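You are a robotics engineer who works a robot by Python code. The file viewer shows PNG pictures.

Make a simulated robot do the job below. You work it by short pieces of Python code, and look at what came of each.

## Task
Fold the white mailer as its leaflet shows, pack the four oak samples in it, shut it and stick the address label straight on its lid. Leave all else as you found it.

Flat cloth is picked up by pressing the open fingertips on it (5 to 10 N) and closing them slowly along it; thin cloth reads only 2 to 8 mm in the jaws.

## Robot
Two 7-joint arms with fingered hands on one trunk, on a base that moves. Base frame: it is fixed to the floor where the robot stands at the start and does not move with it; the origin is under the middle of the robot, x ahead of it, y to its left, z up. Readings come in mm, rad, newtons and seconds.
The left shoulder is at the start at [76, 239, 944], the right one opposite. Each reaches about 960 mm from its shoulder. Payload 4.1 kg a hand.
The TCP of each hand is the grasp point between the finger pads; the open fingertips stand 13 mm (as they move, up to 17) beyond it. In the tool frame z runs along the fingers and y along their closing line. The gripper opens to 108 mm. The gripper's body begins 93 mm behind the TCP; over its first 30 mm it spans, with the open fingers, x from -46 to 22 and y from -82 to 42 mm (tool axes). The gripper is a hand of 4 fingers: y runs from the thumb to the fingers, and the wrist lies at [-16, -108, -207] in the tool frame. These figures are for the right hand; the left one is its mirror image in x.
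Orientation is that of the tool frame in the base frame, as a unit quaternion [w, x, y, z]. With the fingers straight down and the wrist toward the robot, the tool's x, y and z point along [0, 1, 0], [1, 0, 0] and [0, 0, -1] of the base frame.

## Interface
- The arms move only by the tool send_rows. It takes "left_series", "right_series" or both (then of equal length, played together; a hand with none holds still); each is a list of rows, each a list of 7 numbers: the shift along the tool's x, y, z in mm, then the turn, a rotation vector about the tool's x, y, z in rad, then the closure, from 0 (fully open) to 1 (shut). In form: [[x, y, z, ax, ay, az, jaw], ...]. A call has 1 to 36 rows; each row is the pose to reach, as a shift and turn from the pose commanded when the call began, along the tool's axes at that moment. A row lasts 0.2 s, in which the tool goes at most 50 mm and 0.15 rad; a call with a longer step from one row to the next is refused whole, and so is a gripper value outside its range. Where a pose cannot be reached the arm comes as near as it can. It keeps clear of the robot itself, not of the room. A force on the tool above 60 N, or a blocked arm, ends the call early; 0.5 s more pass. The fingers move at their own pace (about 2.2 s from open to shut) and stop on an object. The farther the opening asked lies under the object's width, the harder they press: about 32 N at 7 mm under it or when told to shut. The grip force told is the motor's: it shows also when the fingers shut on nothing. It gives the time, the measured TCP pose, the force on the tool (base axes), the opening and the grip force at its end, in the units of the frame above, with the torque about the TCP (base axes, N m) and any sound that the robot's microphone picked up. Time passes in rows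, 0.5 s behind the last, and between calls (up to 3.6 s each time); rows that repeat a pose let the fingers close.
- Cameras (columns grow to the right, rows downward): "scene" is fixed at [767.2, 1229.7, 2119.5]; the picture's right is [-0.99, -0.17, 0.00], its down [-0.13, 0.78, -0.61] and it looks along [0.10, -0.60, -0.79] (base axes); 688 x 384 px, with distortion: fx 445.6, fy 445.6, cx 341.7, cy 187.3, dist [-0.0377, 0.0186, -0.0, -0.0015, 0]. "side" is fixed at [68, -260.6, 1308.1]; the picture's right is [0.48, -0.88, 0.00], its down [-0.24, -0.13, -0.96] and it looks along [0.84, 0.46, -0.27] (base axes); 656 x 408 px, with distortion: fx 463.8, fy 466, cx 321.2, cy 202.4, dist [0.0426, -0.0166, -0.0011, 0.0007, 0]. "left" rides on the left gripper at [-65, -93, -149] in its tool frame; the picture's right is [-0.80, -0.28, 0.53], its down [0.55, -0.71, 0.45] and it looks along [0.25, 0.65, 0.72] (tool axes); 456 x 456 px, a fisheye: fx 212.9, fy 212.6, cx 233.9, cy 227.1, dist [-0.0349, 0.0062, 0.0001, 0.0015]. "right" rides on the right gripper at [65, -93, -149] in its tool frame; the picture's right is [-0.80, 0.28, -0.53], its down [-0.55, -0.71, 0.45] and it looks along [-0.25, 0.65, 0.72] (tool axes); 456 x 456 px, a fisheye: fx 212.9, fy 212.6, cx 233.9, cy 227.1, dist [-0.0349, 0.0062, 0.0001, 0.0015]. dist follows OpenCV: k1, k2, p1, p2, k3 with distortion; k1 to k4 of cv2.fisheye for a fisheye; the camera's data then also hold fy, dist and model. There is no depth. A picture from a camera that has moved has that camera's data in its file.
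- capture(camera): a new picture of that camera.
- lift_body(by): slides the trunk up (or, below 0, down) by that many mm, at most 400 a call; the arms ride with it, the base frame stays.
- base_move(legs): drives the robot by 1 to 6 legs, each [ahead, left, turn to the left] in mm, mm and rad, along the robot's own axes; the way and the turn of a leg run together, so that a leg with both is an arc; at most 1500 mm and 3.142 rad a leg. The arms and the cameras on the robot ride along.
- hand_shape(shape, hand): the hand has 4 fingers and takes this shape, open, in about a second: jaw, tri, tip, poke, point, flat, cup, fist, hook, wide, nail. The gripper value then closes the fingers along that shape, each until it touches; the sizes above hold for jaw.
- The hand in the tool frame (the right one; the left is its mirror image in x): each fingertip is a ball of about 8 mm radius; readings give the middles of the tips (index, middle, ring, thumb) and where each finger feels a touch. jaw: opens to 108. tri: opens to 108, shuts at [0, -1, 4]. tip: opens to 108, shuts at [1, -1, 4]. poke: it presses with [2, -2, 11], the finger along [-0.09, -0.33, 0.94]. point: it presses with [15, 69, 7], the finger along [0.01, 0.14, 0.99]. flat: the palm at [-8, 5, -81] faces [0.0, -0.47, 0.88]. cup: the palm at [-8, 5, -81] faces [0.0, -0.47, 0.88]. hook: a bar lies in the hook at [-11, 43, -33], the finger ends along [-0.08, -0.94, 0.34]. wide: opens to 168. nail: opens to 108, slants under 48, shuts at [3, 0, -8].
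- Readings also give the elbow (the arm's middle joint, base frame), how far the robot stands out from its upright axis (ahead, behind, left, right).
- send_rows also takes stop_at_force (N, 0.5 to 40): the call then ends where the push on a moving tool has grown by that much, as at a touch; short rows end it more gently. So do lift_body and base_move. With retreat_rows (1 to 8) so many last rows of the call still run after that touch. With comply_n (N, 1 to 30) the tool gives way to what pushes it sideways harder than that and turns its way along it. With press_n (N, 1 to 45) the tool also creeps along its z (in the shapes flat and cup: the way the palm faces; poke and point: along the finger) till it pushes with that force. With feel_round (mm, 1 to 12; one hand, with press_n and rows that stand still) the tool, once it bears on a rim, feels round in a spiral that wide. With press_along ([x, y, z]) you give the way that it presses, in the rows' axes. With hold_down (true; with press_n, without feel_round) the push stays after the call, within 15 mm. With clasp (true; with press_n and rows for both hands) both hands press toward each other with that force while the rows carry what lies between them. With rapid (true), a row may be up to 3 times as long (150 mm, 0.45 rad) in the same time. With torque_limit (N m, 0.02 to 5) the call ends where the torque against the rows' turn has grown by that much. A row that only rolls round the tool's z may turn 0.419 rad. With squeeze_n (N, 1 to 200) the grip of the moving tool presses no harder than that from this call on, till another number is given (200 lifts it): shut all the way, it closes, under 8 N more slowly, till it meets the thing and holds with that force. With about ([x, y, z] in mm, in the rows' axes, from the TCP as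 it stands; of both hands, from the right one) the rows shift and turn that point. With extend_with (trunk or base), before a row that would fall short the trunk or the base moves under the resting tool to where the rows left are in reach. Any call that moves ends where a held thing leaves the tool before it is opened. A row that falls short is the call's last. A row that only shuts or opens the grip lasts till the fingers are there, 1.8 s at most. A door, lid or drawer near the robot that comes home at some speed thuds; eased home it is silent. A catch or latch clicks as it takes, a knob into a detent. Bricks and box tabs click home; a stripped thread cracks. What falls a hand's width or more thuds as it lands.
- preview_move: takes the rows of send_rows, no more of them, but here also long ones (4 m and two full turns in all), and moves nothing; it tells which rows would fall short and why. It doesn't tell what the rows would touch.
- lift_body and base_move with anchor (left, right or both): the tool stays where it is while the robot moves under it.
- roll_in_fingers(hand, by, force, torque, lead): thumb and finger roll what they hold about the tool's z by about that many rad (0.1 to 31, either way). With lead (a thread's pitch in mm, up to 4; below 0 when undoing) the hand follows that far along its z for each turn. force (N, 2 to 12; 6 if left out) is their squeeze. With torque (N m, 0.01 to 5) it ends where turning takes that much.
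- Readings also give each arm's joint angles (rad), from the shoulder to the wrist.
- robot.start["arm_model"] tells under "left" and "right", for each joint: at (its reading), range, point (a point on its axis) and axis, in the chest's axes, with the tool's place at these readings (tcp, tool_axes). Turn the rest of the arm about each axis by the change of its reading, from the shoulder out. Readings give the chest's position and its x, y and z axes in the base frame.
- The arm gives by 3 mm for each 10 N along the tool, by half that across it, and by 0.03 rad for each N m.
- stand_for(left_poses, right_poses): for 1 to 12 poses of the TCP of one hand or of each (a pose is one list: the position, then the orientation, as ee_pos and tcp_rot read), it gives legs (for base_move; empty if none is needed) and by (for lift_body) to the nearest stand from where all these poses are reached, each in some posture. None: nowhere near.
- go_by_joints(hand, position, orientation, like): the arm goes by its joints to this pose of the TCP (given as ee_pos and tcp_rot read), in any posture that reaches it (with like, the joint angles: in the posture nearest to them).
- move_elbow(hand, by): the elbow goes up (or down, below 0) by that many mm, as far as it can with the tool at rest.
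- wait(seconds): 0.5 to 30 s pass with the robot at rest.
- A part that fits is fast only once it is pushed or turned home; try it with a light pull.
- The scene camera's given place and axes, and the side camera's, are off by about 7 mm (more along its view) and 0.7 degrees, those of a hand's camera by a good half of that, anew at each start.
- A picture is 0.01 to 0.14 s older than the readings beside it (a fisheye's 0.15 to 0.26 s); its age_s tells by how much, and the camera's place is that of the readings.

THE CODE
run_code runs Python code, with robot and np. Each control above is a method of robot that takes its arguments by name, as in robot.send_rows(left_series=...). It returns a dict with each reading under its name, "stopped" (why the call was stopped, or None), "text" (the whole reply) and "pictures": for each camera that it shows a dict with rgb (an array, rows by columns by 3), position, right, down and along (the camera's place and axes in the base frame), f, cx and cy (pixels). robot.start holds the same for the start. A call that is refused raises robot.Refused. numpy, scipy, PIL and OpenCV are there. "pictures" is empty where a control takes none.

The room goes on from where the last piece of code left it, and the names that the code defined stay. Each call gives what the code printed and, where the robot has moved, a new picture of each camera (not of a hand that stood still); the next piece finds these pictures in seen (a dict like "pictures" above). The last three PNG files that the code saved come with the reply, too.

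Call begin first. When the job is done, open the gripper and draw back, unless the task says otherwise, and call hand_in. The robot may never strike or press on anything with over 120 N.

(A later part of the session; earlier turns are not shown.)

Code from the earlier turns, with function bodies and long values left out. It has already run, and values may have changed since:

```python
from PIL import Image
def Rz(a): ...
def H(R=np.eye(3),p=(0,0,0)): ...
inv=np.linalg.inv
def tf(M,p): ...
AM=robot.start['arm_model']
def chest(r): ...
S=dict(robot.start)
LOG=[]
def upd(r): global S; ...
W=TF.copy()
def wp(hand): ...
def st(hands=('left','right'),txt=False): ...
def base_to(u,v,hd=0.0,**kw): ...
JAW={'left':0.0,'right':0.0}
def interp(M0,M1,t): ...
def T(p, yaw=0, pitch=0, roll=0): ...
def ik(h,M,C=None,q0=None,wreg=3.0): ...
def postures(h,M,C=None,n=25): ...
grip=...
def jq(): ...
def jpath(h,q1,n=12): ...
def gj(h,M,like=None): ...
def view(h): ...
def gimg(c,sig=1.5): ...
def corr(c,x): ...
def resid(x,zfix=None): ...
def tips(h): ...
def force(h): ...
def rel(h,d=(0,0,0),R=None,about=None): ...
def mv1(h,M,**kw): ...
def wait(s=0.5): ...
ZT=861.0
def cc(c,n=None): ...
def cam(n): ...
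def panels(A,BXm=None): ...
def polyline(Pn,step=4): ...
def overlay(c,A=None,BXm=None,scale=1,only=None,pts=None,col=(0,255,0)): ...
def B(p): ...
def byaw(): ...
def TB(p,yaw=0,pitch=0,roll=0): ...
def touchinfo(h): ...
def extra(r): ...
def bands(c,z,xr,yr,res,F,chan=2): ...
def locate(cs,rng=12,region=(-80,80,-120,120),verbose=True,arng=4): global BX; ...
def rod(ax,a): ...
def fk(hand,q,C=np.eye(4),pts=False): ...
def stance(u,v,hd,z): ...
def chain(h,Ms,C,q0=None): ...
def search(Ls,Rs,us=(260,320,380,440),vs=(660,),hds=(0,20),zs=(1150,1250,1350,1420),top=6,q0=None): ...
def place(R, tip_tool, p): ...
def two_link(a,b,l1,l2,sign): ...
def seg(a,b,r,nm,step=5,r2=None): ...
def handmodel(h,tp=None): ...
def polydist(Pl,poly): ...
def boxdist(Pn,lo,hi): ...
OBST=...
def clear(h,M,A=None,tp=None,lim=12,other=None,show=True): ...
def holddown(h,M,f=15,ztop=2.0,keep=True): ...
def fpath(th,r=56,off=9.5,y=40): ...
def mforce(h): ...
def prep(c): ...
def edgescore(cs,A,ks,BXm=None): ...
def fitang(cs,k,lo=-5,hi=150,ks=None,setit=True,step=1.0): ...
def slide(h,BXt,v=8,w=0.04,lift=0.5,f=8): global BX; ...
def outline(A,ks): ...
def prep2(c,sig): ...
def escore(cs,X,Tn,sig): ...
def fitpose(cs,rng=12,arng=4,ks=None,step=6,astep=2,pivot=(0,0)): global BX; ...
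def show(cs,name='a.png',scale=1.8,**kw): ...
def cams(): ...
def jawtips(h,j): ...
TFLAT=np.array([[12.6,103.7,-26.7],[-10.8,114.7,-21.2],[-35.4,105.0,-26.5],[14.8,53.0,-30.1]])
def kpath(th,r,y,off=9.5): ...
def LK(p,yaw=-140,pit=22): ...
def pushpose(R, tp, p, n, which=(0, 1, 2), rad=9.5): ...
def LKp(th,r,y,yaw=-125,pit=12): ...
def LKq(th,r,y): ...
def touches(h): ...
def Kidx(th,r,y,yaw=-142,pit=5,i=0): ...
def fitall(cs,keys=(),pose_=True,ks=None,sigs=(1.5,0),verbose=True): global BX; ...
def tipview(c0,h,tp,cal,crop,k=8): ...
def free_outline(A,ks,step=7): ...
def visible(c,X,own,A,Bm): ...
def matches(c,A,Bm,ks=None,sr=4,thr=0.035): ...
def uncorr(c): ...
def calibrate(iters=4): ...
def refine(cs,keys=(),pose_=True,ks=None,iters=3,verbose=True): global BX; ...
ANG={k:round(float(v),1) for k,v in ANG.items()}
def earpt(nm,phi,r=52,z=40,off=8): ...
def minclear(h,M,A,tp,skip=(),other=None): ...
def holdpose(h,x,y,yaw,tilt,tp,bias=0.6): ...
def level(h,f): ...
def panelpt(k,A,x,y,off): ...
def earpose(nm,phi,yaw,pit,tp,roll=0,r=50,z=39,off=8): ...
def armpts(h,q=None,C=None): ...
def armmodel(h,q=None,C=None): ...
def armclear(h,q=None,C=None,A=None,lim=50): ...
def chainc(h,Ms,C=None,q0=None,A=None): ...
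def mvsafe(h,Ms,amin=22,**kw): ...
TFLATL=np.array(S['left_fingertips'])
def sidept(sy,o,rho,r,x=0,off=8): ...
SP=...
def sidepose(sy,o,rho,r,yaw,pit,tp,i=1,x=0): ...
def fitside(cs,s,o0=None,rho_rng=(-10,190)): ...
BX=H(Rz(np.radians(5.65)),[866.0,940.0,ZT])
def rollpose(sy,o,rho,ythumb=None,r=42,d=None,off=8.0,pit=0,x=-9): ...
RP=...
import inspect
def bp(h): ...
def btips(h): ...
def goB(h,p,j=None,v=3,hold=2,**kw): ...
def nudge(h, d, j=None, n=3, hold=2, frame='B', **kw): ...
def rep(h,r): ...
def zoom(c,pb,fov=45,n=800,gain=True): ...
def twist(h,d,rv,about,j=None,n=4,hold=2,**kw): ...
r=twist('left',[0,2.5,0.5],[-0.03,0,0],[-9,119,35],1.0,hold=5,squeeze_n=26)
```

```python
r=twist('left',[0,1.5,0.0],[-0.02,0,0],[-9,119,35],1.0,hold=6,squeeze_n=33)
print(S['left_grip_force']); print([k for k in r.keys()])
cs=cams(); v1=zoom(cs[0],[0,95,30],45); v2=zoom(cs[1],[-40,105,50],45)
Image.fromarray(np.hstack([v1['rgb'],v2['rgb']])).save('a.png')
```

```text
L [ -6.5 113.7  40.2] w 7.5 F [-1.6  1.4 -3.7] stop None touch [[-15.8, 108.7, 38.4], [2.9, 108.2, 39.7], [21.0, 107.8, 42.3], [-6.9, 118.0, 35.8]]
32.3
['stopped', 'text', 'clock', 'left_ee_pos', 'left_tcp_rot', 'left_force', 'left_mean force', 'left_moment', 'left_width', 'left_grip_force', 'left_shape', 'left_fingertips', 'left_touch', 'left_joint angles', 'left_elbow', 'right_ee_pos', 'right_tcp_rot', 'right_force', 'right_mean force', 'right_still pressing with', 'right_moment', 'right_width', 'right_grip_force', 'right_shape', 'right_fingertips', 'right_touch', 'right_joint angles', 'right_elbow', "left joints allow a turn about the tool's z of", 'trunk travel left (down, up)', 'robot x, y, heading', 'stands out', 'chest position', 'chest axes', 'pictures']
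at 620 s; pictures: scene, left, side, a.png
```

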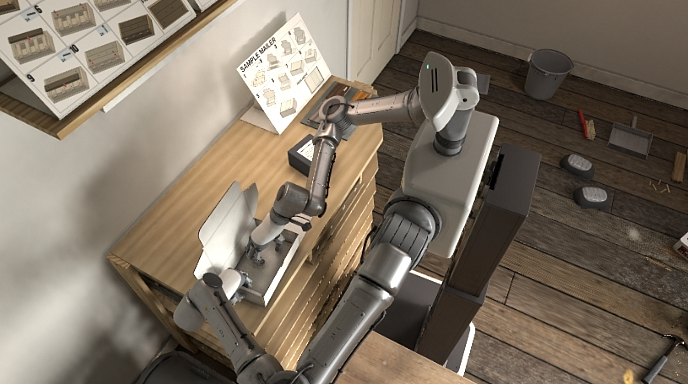

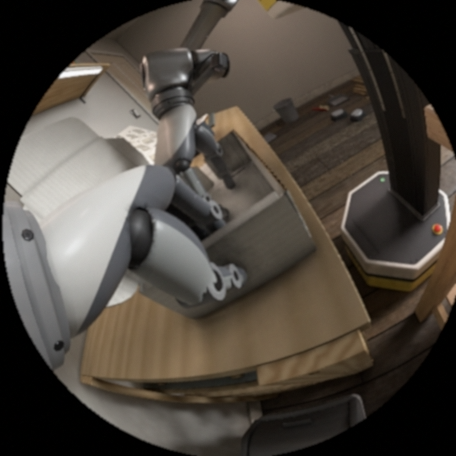

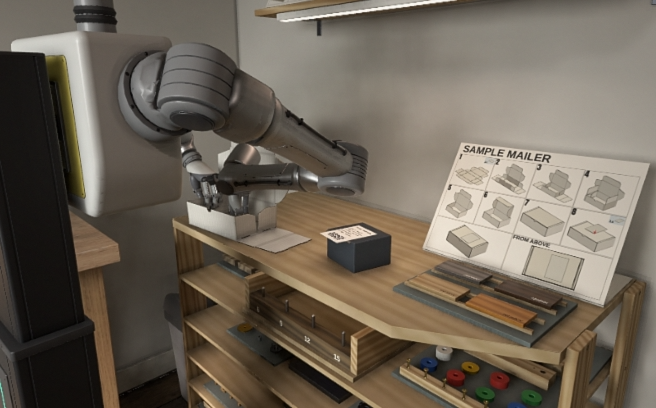

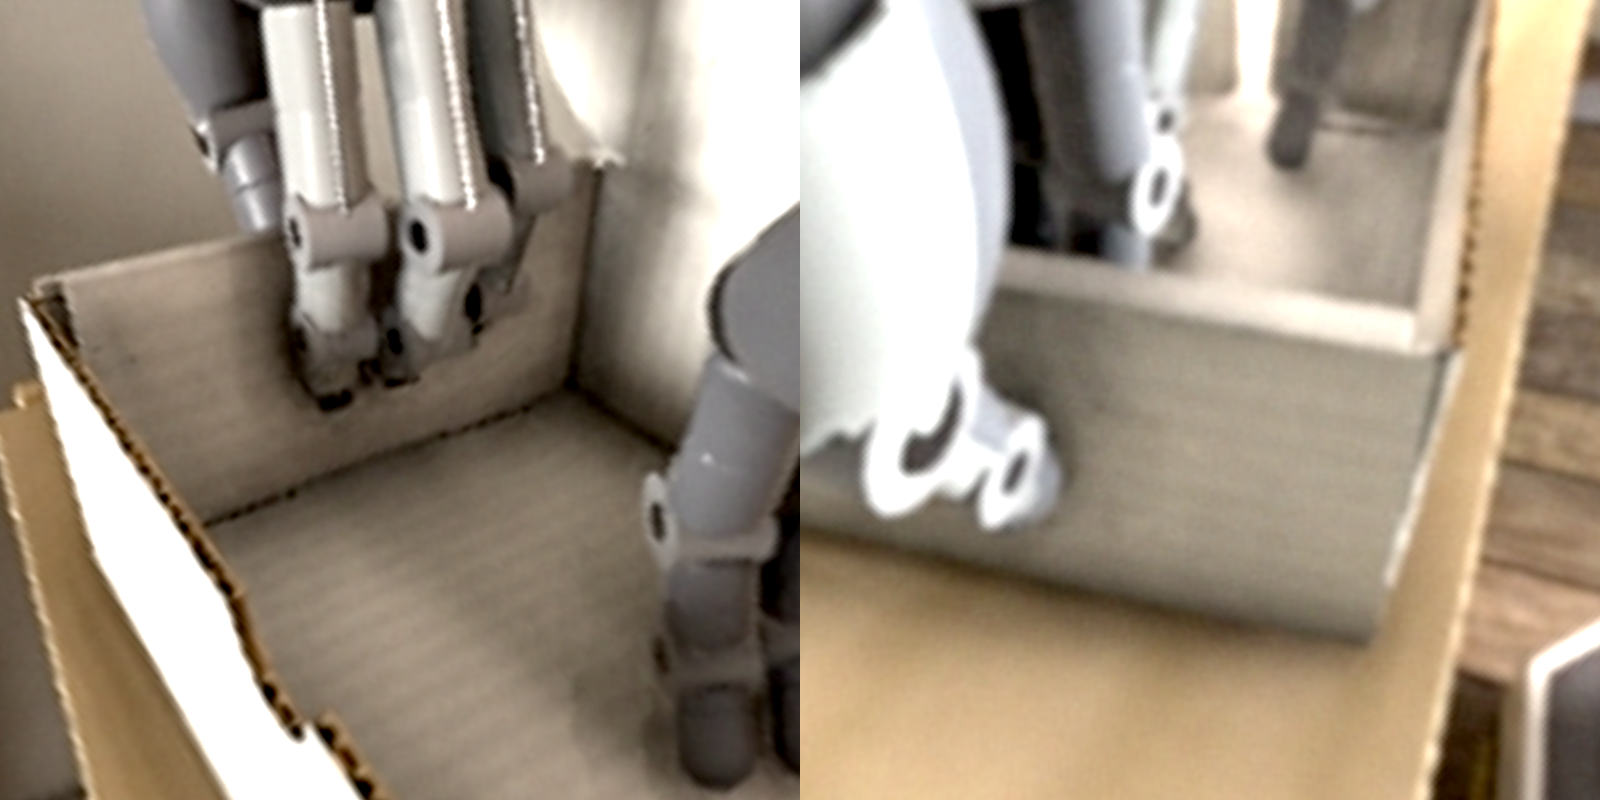

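```python
r=twist('left',[0,0,-3.0],[0.12,0,0],[-7,118,36],1.0,n=6,hold=3)
print(r['text'][:200])
r=twist('left',[0,0,-2.0],[0.07,0,0],[-7,118,36],1.0,n=4,hold=3)
print(r['text'][:200])
def sounds(n=10):
    for r_ in LOG[-n:]:
        t=r_ if isinstance(r_,str) else (r_.get('text','') if isinstance(r_,dict) else str(r_))
        for l in t.split('\n'):
            if any(w in l.lower() for w in ('sound','click','heard','thud')): print(l[:200])
sounds(15)
```

```text
L [ -8.2 113.4  39.3] w 6.1 F [-1.2  1.8 -0.4] stop None touch [[-19.2, 109.5, 36.6], [2.1, 108.4, 37.9], [18.6, 109.8, 41.8], [-9.0, 117.5, 35.2]]
clock: 623.0
left_ee_pos: [1130.3, 738.9, 900.3]
left_tcp_rot: [0.046, 0.993, -0.107, -0.005]
left_force: [-0.6, 2.1, -0.4]
left_mean force: [-0.25, 0.5, -0.07]
left_moment: [0.05, -0.04, -0.03]
left_
L [ -8.8 111.   39.4] w 7.6 F [0.6 0.7 1.7] stop None touch [[-11.4, 107.4, 36.4], [-0.3, 107.5, 37.6], [17.0, 106.5, 40.8], [-9.9, 115.5, 36.6]]
clock: 624.9
left_ee_pos: [1129.2, 736.7, 900.4]
left_tcp_rot: [0.009, 0.993, -0.114, 0.0]
left_force: [0.8, 0.5, 1.7]
left_mean force: [1.07, 0.77, 1.77]
left_moment: [-0.04, -0.03, -0.14]
left_width
at 625 s; pictures: scene, left, side
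```

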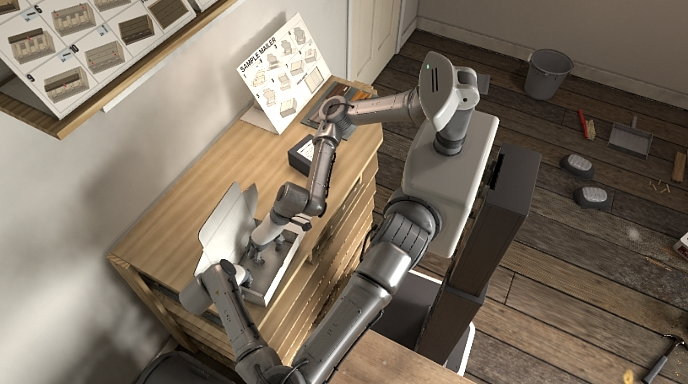

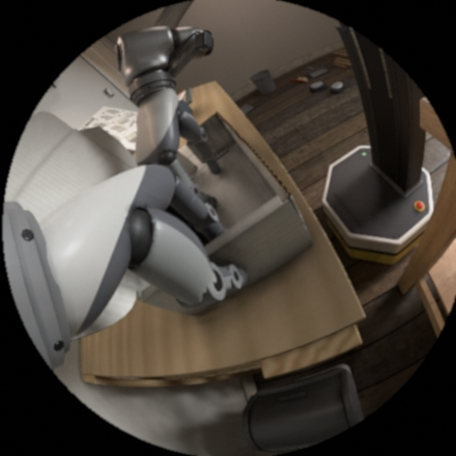

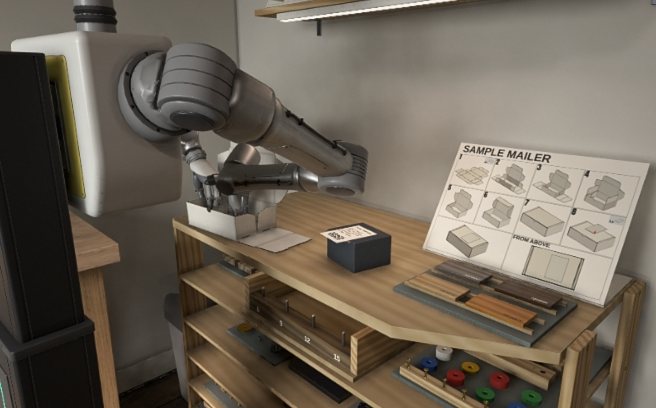

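```python
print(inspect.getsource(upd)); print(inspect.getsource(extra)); print(type(LOG[-1]), len(LOG))
r=nudge('left',[0,0.5,-3.5],1.0,n=4,hold=3)
print(r['text'])
cs=cams(); v1=zoom(cs[0],[0,105,20],40); v2=zoom(cs[1],[-40,105,50],45)
Image.fromarray(np.hstack([v1['rgb'],v2['rgb']])).save('a.png')
```

```text
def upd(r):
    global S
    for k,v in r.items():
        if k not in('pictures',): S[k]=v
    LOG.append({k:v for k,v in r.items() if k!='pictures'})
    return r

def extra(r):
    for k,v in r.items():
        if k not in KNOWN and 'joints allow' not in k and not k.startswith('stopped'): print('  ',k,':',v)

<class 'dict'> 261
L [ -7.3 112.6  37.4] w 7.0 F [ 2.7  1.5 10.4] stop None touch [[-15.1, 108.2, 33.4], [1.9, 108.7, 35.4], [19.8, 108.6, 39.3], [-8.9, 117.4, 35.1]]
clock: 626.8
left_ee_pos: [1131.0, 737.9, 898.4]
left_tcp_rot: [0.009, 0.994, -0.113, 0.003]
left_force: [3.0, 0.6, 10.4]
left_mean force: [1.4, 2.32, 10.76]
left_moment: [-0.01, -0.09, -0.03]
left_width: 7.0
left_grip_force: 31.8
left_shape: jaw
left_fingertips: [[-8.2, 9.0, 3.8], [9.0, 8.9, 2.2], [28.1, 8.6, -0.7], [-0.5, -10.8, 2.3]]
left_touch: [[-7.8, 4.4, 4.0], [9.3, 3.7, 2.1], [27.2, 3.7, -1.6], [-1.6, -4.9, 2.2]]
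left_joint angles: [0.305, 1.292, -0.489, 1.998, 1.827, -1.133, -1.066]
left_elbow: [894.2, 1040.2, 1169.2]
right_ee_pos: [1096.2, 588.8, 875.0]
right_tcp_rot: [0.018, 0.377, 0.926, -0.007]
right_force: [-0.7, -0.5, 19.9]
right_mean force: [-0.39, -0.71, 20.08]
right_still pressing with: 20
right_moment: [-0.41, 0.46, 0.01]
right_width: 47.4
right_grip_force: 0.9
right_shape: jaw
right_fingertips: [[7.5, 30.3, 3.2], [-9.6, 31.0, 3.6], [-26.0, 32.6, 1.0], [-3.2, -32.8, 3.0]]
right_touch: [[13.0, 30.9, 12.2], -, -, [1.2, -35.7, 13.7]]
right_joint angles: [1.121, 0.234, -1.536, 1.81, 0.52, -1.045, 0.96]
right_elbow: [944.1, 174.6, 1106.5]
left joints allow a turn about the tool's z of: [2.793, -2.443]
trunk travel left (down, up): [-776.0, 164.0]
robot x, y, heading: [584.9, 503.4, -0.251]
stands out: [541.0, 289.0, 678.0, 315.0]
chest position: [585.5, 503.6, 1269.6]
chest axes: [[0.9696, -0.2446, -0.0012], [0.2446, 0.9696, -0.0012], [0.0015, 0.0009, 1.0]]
at 627 s; pictures: scene, side, a.png
```

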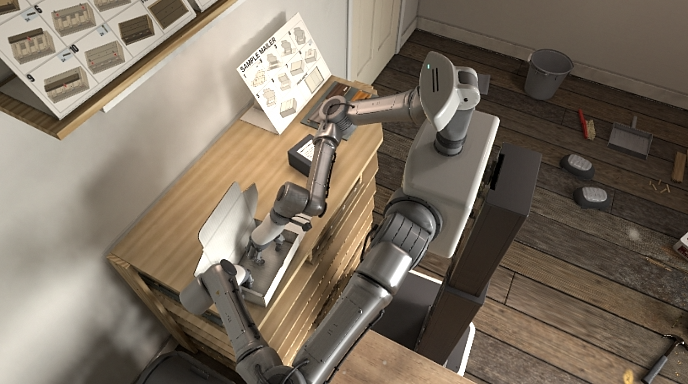

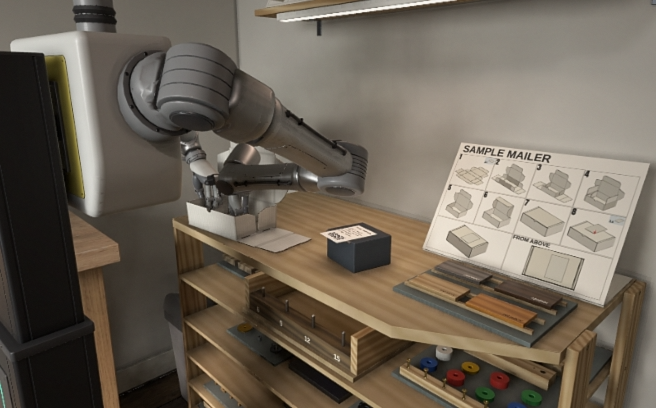

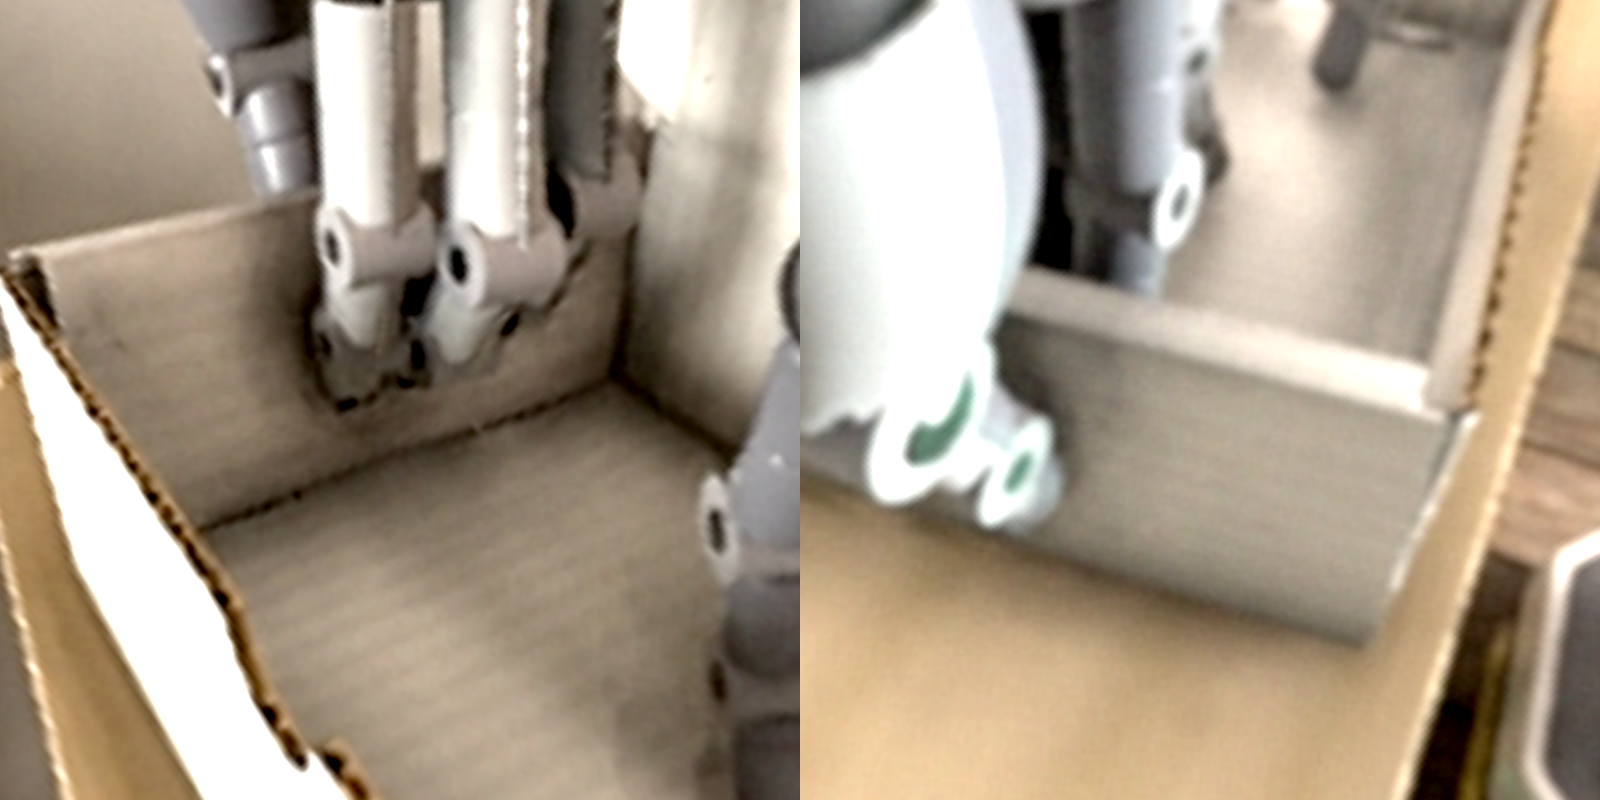

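```python
def snd(r):
    ks=[k for k in r if any(w in k.lower() for w in ('sound','hear','click','micro'))]
    for k in ks: print('   SOUND',k,r[k])
print(set(k for l in LOG for k in l))
for f in (22,14,8):
    r=nudge('left',[0,0,0.8 if f<20 else 0],1.0,n=2,hold=3,squeeze_n=f); print(S['left_grip_force']); snd(r)
```

```text
{'left_force', 'left_still pressing with', 'left_ee_pos', 'left_joint angles', 'right_touch', 'left_touch', 'stopped in row 4 (left hand)', 'text', 'left_moment', 'right_still pressing with', "right joints allow a turn about the tool's z of", 'right_joint angles', 'left_elbow', 'left_shape', 'trunk travel left (down, up)', 'stopped in row 6 (left hand)', 'left_tcp_rot', 'right_tcp_rot', 'chest position', 'stopped in row 10 (right hand)', 'stopped in row 7 (right hand)', 'stands out', 'left_fingertips', 'stopped in row 13 (right hand)', 'clock', 'left_mean force', 'stopped in row 9 (right hand)', "left joints allow a turn about the tool's z of", 'right_mean force', 'right_fingertips', 'left_width', 'right_ee_pos', 'stopped in row 8 (left hand)', 'robot x, y, heading', 'right_shape', 'stopped', 'right_width', 'left_grip_force', 'right_force', 'right_elbow', 'chest axes', 'right_grip_force', 'right_moment', 'stopped in row 8 (right hand)', 'stopped in row 11 (right hand)'}
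L [ -7.6 112.6  37.2] w 9.0 F [ 0.9 -0.   8.5] stop None touch [[-16.7, 108.7, 33.2], [2.1, 108.4, 35.1], [19.1, 108.5, 38.9], [-8.3, 117.5, 35.5]]
    heard: click, click
22.4
   SOUND heard click, click
L [ -7.6 113.   37. ] w 10.5 F [1.5 1.1 5.7] stop None touch [[-16.6, 107.7, 33.5], [1.5, 108.5, 34.3], [19.0, 109.0, 38.9], [-8.8, 118.0, 35.0]]
    heard: click, click
13.8
   SOUND heard click, click
L [ -9.6 114.3  36.9] w 9.9 F [3.4 0.4 4.4] stop None touch [[-18.6, 109.3, 32.9], [-0.2, 109.4, 33.5], None, [-10.2, 119.2, 33.8]]
7.9
at 631 s; pictures: scene, side
```

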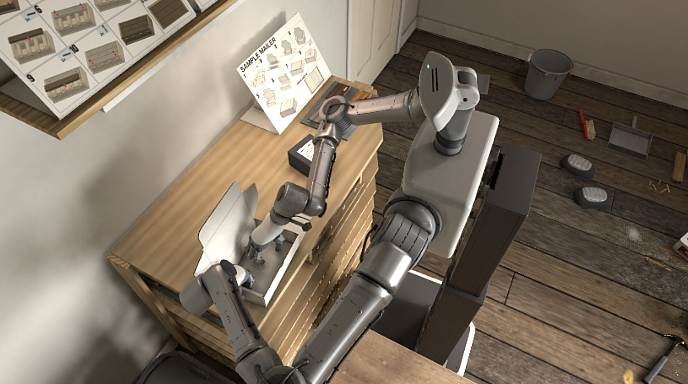

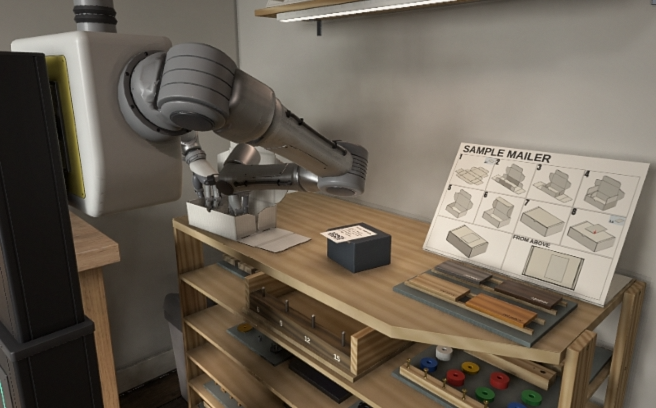

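```python
r=nudge('left',[0,-1,2],0.8,n=3,hold=2); snd(r)
r=nudge('left',[0,-2,0],0.62,n=3,hold=3); snd(r)
cs=cams(); v1=zoom(cs[0],[0,105,20],40); v2=zoom(cs[1],[-40,105,50],45)
Image.fromarray(np.hstack([v1['rgb'],v2['rgb']])).save('a.png')
```

```text
L [ -9.9 113.3  36.6] w 21.2 F [-0.  -1.2  1. ] stop None touch []
L [ -9.4 109.5  36.7] w 39.2 F [ 0.2 -1.1 -0.5] stop None touch []
at 637 s; pictures: scene, left, side, a.png
```

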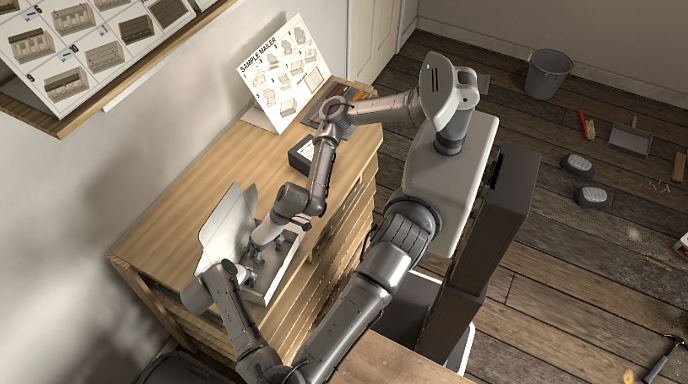

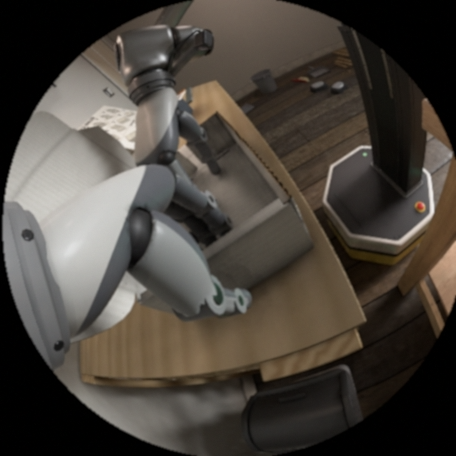

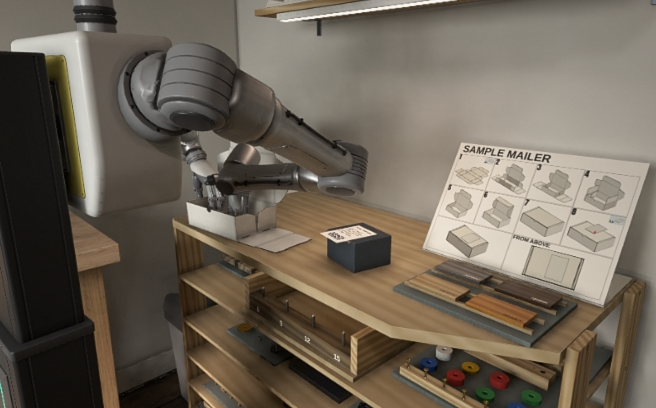

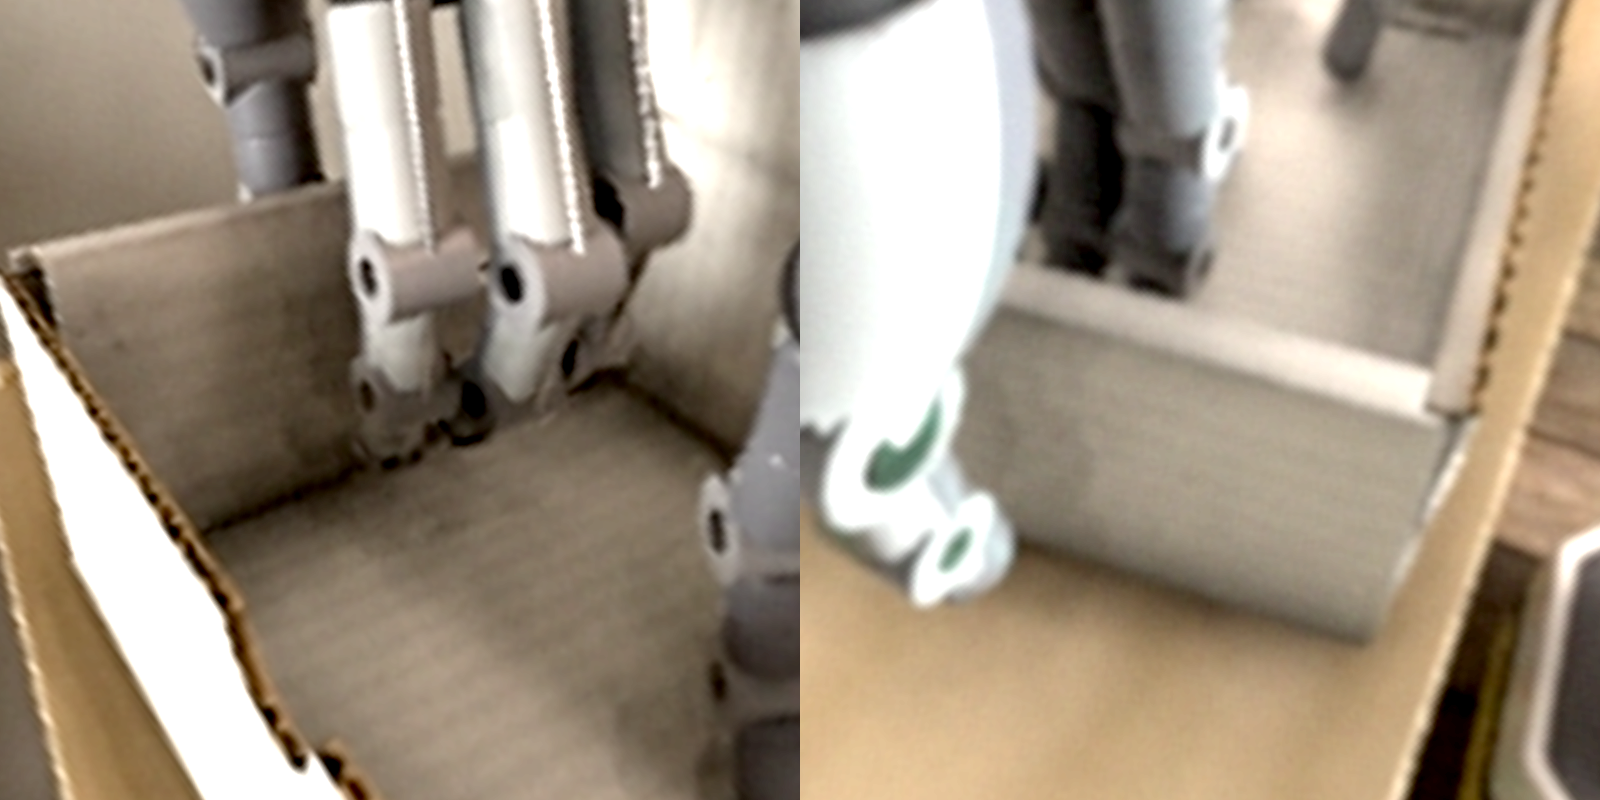

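```python
ANG.update(oL=90,sL=90,iL=90,eFL=90,eKL=90)
print(OBST); print(TFLAT,TFLATL); print(SP)
```

```text
{'table': ((763, 20, 300), (1340, 1125, 861.0)), 'postF': ((770, 1125, 300), (860, 1140, 861.0)), 'postB': ((1225, 1125, 300), (1310, 1140, 861.0)), 'disp': ((840, 425, 861.0), (1015, 590, 935)), 'bench': ((-900, 971, 0), (547, 1600, 872)), 'wall': ((1340, -500, 0), (1400, 2000, 2500)), 'shelf': ((1115, 0, 1470), (1400, 1130, 1900)), 'leaf': ((1130, 0, 861.0), (1340, 430, 1125)), 'rack': ((740, 420, 700), (900, 820, 815)), 'samples': ((860, 55, 861.0), (1085, 350, 890)), 'bottles': ((250, 1430, 870), (540, 1600, 1140))}
[[ 12.6 103.7 -26.7]
 [-10.8 114.7 -21.2]
 [-35.4 105.  -26.5]
 [ 14.8  53.  -30.1]] [[-12.5 103.4 -25.4]
 [ 12.5 115.2 -21.2]
 [ 35.3 105.5 -26.7]
 [-14.3  54.  -29.7]]
[(0, 0, 40, -80, 12), (12, 18, 40, -80, 12), (30, 28, 40, -80, 10), (50, 30, 40, -82, 8), (70, 32, 42, -84, 5), (90, 35, 44, -86, 0), (90, 60, 46, -86, -5), (90, 90, 48, -86, -10), (90, 115, 50, -86, -12)]
at 637 s; pictures: none, as the robot has not moved
```

```python
BX0=BX.copy()
SPR=[(0,0,40,80,12),(12,18,40,80,12),(30,28,40,80,10),(50,30,40,82,8),(70,32,42,84,5),(90,35,44,86,0),(90,60,46,86,-5),(90,90,48,86,-10),(90,105,49,86,-12),(90,120,50,86,-15)]
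import time
t0=time.time()
for (cu,cv,cy) in [(855,930,-32)]:
    BX=H(Rz(np.radians(cy)),[cu,cv,ZT])
    Rs=[sidepose(-1,*s,TFLAT) for s in SPR]
    Rj=[rollpose(-1,**p)[0] for p in (RP[1],RP[3],RP[6],RP[10])]
    Lh=holdpose('left',-8,40,-58,0,jawtips('left',0.55))
    Lp=TB([-9,112,40],-90)
    print(cu,cv,cy,[tf(Rs[0],TFLAT).round(0).tolist()], Rs[0][:3,3].round(0))
    for s,M in list(zip(SPR,Rs))[:3]:
        clear('right',M,{**ANG,'oR':s[0],'sR':s[1]/2,'iR':s[1]/2},TFLAT,lim=25,other=(Lh,jawtips('left',0.55)))
    res=search([Lp,Lh],[Rs[0],Rs[2],Rs[5],Rs[9],Rj[3]],us=(280,340,400),vs=(600,660),hds=(4,25),zs=(1263,1363))
BX=BX0.copy(); print(time.time()-t0)
```

```text
855 930 -32 [[[706.0, 739.0, 857.0], [732.0, 732.0, 854.0], [743.0, 708.0, 857.0], [671.0, 703.0, 850.0]]] [651. 660. 810.]
r {'ring-iR': -9.5, 'thumb-iR': 19.5, 'idx-iR': -9.1, 'mid-iR': -8.9, 'ring-table': 12.3, 'mid-table': 23.5}
r {'ring-iR': 3.3, 'idx-iR': 0.2, 'mid-iR': -1.0}
r {'ring-iR': 9.5, 'idx-iR': 3.5, 'mid-iR': -1.0}
(340, 600, 4, 1363, array([0.45, 0.34]), array([1182.,  998.]))
(280, 660, 4, 1363, array([0.41, 0.31]), array([1173., 1044.]))
(400, 600, 4, 1363, array([0.54, 0.31]), array([1194.,  996.]))
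(340, 660, 4, 1363, array([0.52, 0.25]), array([1178., 1029.]))
(400, 660, 4, 1363, array([0.61, 0.21]), array([1191., 1024.]))
(400, 600, 25, 1363, array([0.4, 0.2]), array([1177.,  981.]))
5.588377952575684
at 637 s; pictures: none, as the robot has not moved
```

```python
r=goB('left',[-9,112.5,42],0.7,v=4)
r=grip('left',1.0,3,squeeze_n=12); rep('left',r)
Mr=wp('right')
ok=mvsafe('right',[H(p=(0,0,40))@Mr,H(p=(-20,-20,130))@Mr,T([700,700,1020],52)],v=20)
print(ok); st()
```

```text
[ -7.9 112.   41.8] w 32.0 F [0.6 0.3 0.1] stop None 
  tips [[-17.1, 89.1, 38.3], [1.5, 85.9, 37.5], [19.0, 86.8, 41.9], [-6.4, 134.0, 39.2]] 
  touch []
L [ -7.9 111.8  41.6] w 6.1 F [ 0.3 -1.4 -0.8] stop None touch [[-15.7, 107.7, 38.3], [1.2, 107.8, 37.1], [18.7, 108.8, 41.8], [-7.5, 117.6, 38.7]]
R p [ 727.2  737.2 1016. ] y [0.58 0.82 0.  ] z [ 0.01 -0.   -1.  ] F [ 0.6 -0.9  0.1] w 48.6 g 0.0 jaw
  arm {} []
True
L p [ 848.  1051.7  901.9] y [ 0.09 -1.    0.02] z [ 0.   -0.02 -1.  ] F [ 0.  -0.1  1.2] w 6.5 g 11.9 jaw
R p [ 727.2  737.2 1016. ] y [0.58 0.82 0.  ] z [ 0.01 -0.   -1.  ] F [ 0.6 -0.9  0.1] w 48.6 g 0.0 jaw
at 647 s; pictures: scene, right, left, side
```

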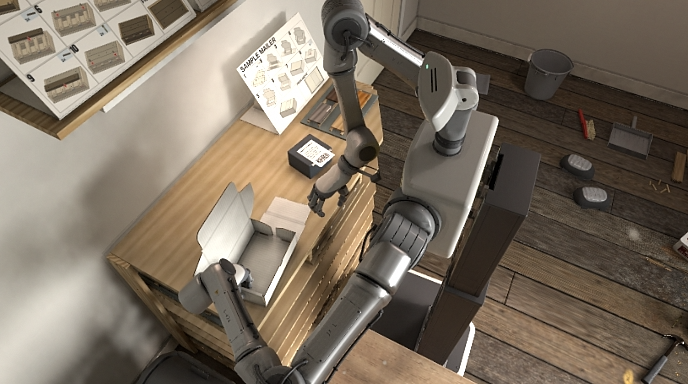

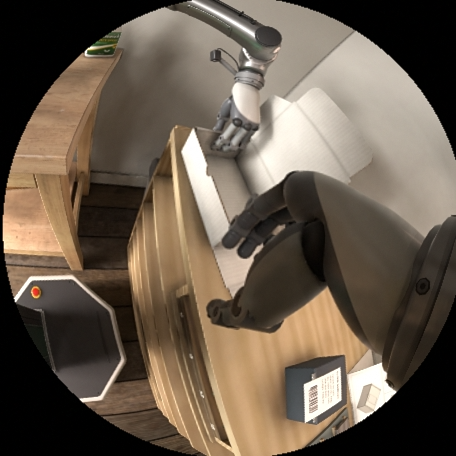

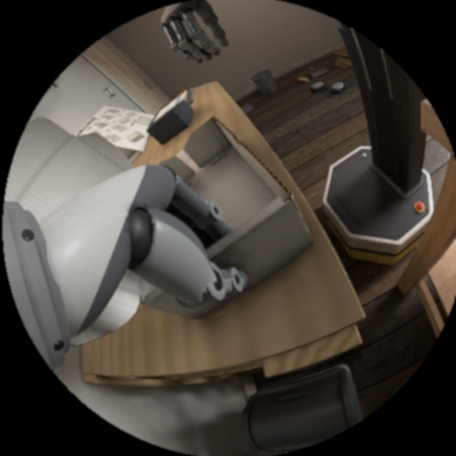

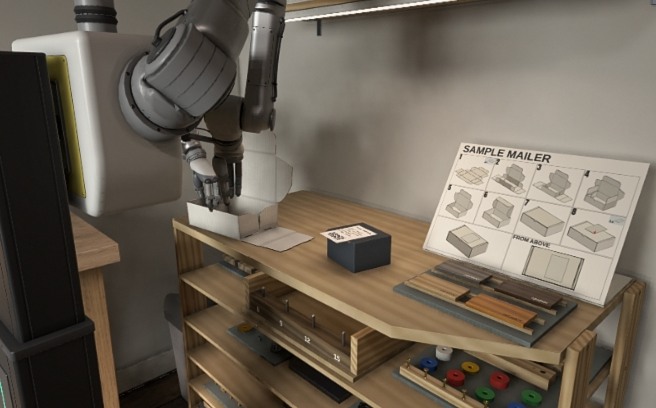

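```python
print(LOG[-1]['text']); 
for l in LOG[-4:]: print(l['right_joint angles'],l['right_elbow'],l['clock'])
print(np.array(AM['right']['range']).round(2))
```

```text
clock: 646.8
left_ee_pos: [1131.5, 738.2, 901.9]
left_tcp_rot: [0.01, 0.994, -0.113, -0.001]
left_force: [0.0, -0.1, 1.2]
left_moment: [-0.01, -0.04, -0.05]
left_width: 6.5
left_grip_force: 11.9
left_shape: jaw
left_fingertips: [[-9.2, 9.6, 3.8], [8.9, 7.9, 4.1], [26.7, 8.1, 0.6], [-1.1, -12.0, 3.2]]
left_touch: [[-8.8, 4.3, 3.6], [9.0, 3.3, 3.9], [26.9, 2.4, -0.1], [-0.2, -5.5, 2.2]]
left_joint angles: [0.307, 1.299, -0.482, 2.007, 1.836, -1.138, -1.058]
left_elbow: [892.5, 1040.7, 1171.6]
right_ee_pos: [919.4, 476.4, 1016.0]
right_tcp_rot: [0.003, 0.449, 0.893, 0.0]
right_force: [0.3, -1.0, 0.1]
right_moment: [0.0, 0.01, 0.01]
right_width: 48.6
right_grip_force: 0.0
right_shape: jaw
right_fingertips: [[7.6, 32.3, 3.8], [-10.3, 32.0, 4.1], [-26.0, 32.6, 1.0], [-3.2, -32.8, 3.0]]
right_joint angles: [2.416, 0.204, -2.505, 2.519, -0.197, -0.813, 2.929]
right_elbow: [905.8, 323.4, 1542.2]
right hand out of reach, approached as far as the arm can: row 10 (row 10: joint 4 at its end (1 is at the shoulder); short by 9.0 mm and 0.0 rad)
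right joints allow a turn about the tool's z of: [0.0, -6.283]
trunk travel left (down, up): [-776.0, 164.0]
robot x, y, heading: [584.9, 503.4, -0.251]
stands out: [536.0, 289.0, 680.0, 308.0]
chest position: [587.8, 504.5, 1270.8]
chest axes: [[0.9696, -0.2445, -0.003], [0.2445, 0.9696, -0.0022], [0.0034, 0.0014, 1.0]]
[1.119, 0.234, -1.536, 1.812, 0.518, -1.047, 0.962] [944.1, 174.6, 1106.5] 640.1
[1.15, 0.255, -1.497, 1.876, 0.545, -1.094, 0.97] [951.4, 165.8, 1122.5] 641.0
[1.286, 0.33, -1.381, 2.096, 0.707, -1.26, 1.028] [969.9, 151.7, 1180.9] 642.7
[2.416, 0.204, -2.505, 2.519, -0.197, -0.813, 2.929] [905.8, 323.4, 1542.2] 646.8
[[-1.15  2.97]
 [-0.4   2.57]
 [-2.57  2.57]
 [ 0.03  2.51]
 [-2.86  2.86]
 [-2.01  2.01]
 [-3.    3.  ]]
at 647 s; pictures: none, as the robot has not moved
```

```python
r=upd(robot.lift_body(by=95,anchor='left')); st(); print(r['stopped'])
base_to(375,620,np.radians(4),anchor='left'); st(); print(bp('left'),S['chest position'])
BXt=H(Rz(np.radians(-32)),[855,930,ZT]); G=inv(BX)@wp('left')
for t in (0,0.5,1):
    Bk=BX.copy(); BX=interp(Bk,BXt,t); chainc('left',[BX@G]); BX=Bk
```

```text
L p [ 847.7 1051.4  901.7] y [ 0.09 -1.    0.02] z [ 0.   -0.02 -1.  ] F [ 0.1  0.3 -0.1] w 6.9 g 12.3 jaw
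R p [ 726.   738.5 1110.8] y [0.58 0.82 0.  ] z [ 0.01 -0.   -1.  ] F [-0.1  0.5 -0.2] w 48.6 g 0.1 jaw
None
base uv [373.8 617.1] 0.069 None
L p [ 848.5 1052.2  901.7] y [ 0.1  -1.    0.02] z [ 0.   -0.02 -1.  ] F [-0.8  0.2  0.8] w 6.6 g 12.3 jaw
R p [ 698.8  701.8 1110.7] y [0.57 0.82 0.  ] z [ 0.  0. -1.] F [0.4 1.2 0.1] w 48.6 g 0.0 jaw
[ -6.4 113.4  40.7] [551.3, 476.2, 1363.4]
[ 0.34  1.12 -0.55  1.68  1.77 -1.18 -1.29] 0.82 0.0 [ 526. 1203. 1204.] {}
[ 0.57  1.05 -0.74  1.47  1.86 -1.37 -1.6 ] 0.63 0.0 [ 596. 1181. 1214.] {}
[ 0.8   0.96 -0.98  1.28  1.92 -1.51 -1.88] 0.5 0.0 [ 665. 1147. 1233.] {'fore-tuck': 50}
at 651 s; pictures: scene, right, side
```

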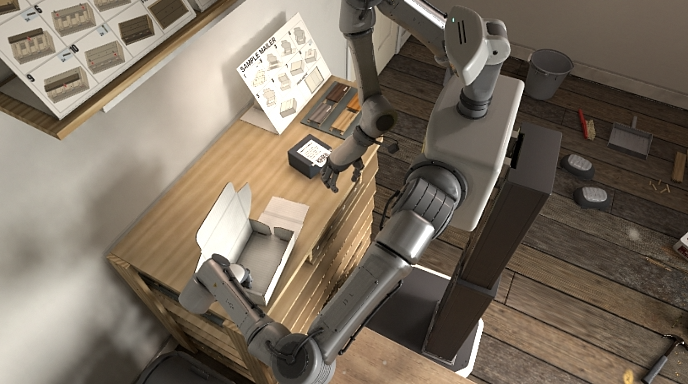

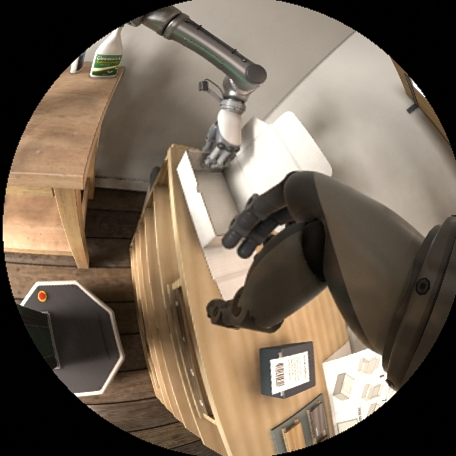

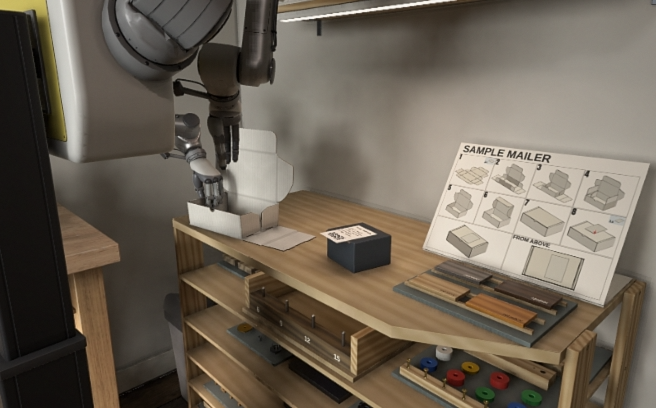

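```python
Bk=BX.copy(); BX=BXt.copy()
Rs=[sidepose(-1,*s,TFLAT) for s in SPR]; Rj=[rollpose(-1,**p)[0] for p in (RP[1],RP[3],RP[6],RP[10])]
Mpre=T([660,620,960],50)
o=postures('right',Mpre)
for q,e,m,ps in o:
    print('from',q.round(2)); chainc('right',[Mpre,Rs[0],Rs[2],Rs[4],Rs[5],Rs[7],Rs[9]]+Rj,q0=q)
BX=Bk
```

```text
at 651 s; pictures: none, as the robot has not moved
```

```python
Bk=BX.copy(); BX=BXt.copy()
print(tf(inv(W),fk('right',np.array(S['right_joint angles']),chest(S),True)[1]).round(0))
qf=np.array([1.2,0.3,-1.5,2,0.6,-1.1,1.0])
print([M[:3,3].round(0).tolist() for M in Rs+Rj])
chainc('right',[Rs[0],Rs[2],Rs[4],Rs[5],Rs[7],Rs[9]]+Rj,q0=qf)
for z in (860,900,940):
    print(z); chainc('right',[T([690,680,z],50)],q0=qf)
o=postures('right',Rs[0])
BX=Bk
```

```text
[[ 456.  462. 1364.]
 [ 475.  401. 1400.]
 [ 547.  443. 1479.]
 [ 733.  555. 1640.]
 [ 738.  568. 1531.]
 [ 647.  603. 1318.]
 [ 666.  630. 1274.]]
[[651.0, 660.0, 810.0], [653.0, 662.0, 848.0], [663.0, 678.0, 891.0], [681.0, 701.0, 923.0], [703.0, 730.0, 946.0], [728.0, 763.0, 958.0], [737.0, 777.0, 957.0], [744.0, 789.0, 944.0], [745.0, 790.0, 935.0], [745.0, 789.0, 927.0], [767.0, 805.0, 972.0], [793.0, 848.0, 949.0], [794.0, 850.0, 915.0], [789.0, 841.0, 895.0]]
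[-0.01  0.55 -1.38  1.99 -0.57 -0.82  0.93] 0.52 0.0 [ 477.  217. 1021.] {}
[-0.02  0.44 -1.31  2.23 -0.37 -1.11  0.64] 0.28 0.0 [ 471.  252. 1005.] {}
[ 0.21  0.27 -1.26  2.26 -0.1  -1.43  0.56] 0.25 0.0 [561. 327. 997.] {}
[ 0.61  0.3  -1.41  2.2   0.15 -1.46  0.89] 0.32 0.0 [ 702.  344. 1062.] {}
[ 1.01  0.28 -1.59  2.06  0.49 -1.36  1.19] 0.45 0.0 [ 803.  393. 1167.] {}
[ 1.05  0.25 -1.61  1.99  0.6  -1.33  1.18] 0.52 0.0 [ 809.  408. 1177.] {}
[ 0.95  0.32 -1.53  2.09  0.35 -1.27  1.08] 0.43 0.0 [ 794.  374. 1153.] {}
[ 0.95  0.22 -1.5   1.89  0.37 -1.19  1.02] 0.62 0.0 [ 787.  410. 1144.] {}
[ 0.84  0.19 -1.48  1.8   0.31 -1.15  0.94] 0.59 0.0 [ 761.  410. 1112.] {}
[ 0.77  0.19 -1.46  1.79  0.27 -1.14  0.88] 0.59 0.0 [ 740.  401. 1091.] {'wristbox-wR': 44}
860
[ 0.24  0.46 -1.4   2.15 -0.13 -1.24  0.77] 0.36 0.0 [ 574.  258. 1020.] {}
900
[ 0.31  0.47 -1.41  2.26 -0.09 -1.36  0.81] 0.25 0.0 [ 600.  260. 1028.] {}
940
[ 0.42  0.47 -1.45  2.37 -0.03 -1.47  0.89] 0.15 0.0 [ 640.  265. 1044.] {}
right [-0.14  0.49 -1.25  2.   -0.5  -0.77  0.72] margin 0.51 elbow [ 426.  234. 1014.]
right [-0.4   0.29 -0.99  2.03 -0.3  -0.72  0.2 ] margin 0.48 elbow [ 327.  301. 1014.]
right [-0.7  -0.12 -0.67  2.09  0.06 -0.82 -0.66] margin 0.28 elbow [ 241.  460. 1053.]
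right [ 0.64  0.57 -1.72  2.17  2.83  1.16 -1.81] margin 0.03 elbow [ 707.  249. 1097.]
at 651 s; pictures: none, as the robot has not moved
```

```python
ok=mvsafe('right',[T([730,760,1000],52)],v=25); jq()
r=upd(robot.move_elbow(hand='right',by=-450)); st(['right']); jq(); print(armclear('right'),r['stopped'])
```

```text
R p [733.9 758.2 999.6] y [ 0.62  0.78 -0.  ] z [ 0. -0. -1.] F [-0.   0.1 -0.1] w 48.6 g 0.0 jaw
  arm {} []
left [ 0.34  1.13 -0.56  1.7   1.78 -1.17 -1.28] elbow [ 523. 1204. 1207.]
right [ 1.97  0.14 -2.36  2.26  0.09 -0.93  2.54] elbow [ 823.  540. 1488.]
chest [ 379.  624. 1362.]
Traceback (most recent call last):
  File "code107", line 2, in <module>
    r=upd(robot.move_elbow(hand='right',by=-450)); st(['right']); jq(); print(armclear('right'),r['stopped'])
          ~~~~~~~~~~~~~~~~^^^^^^^^^^^^^^^^^^^^^^
Refused: -450 is not a number from -400 to 400
at 654 s; pictures: scene, right, side
```

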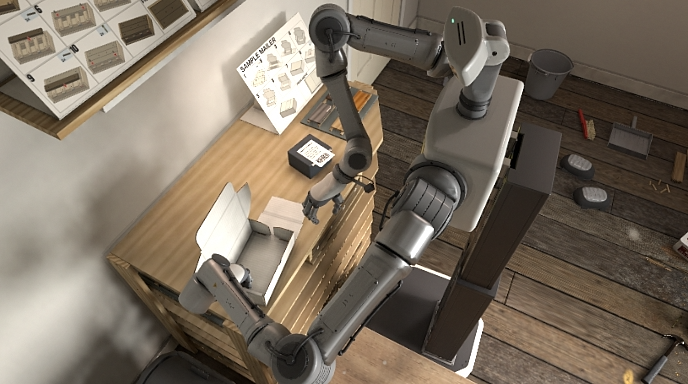

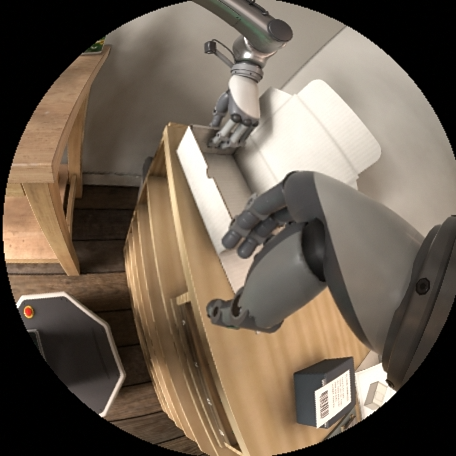

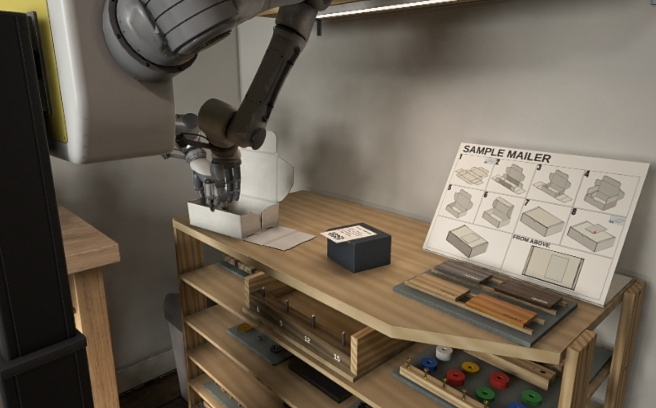

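```python
r=upd(robot.move_elbow(hand='right',by=-350)); st(['right']); jq(); print(armclear('right'),r['stopped'])
Mpre=H(p=(-25,-30,-14))@Rs[0]
chainc('right',[T([700,720,940],50),T([660,660,880],49),Mpre])
```

```text
R p [733.  759.4 999.4] y [ 0.62  0.79 -0.  ] z [ 0.   -0.01 -1.  ] F [-0.   0.7 -1. ] w 48.6 g 0.1 jaw
left [ 0.34  1.13 -0.56  1.69  1.78 -1.17 -1.29] elbow [ 523. 1206. 1212.]
right [ 0.88  0.36 -1.52  2.3   0.26 -1.5   1.18] elbow [ 778.  348. 1138.]
chest [ 378.  623. 1364.]
{} None
[ 0.49  0.38 -1.47  2.28  0.01 -1.49  0.93] 0.23 0.0 [ 665.  305. 1045.] {}
[ 0.07  0.44 -1.32  2.26 -0.2  -1.31  0.62] 0.25 0.0 [ 507.  255. 1007.] {}
[-0.18  0.57 -1.28  1.99 -0.62 -0.69  0.85] 0.53 0.0 [ 414.  203. 1031.] {}
at 656 s; pictures: scene, side
```

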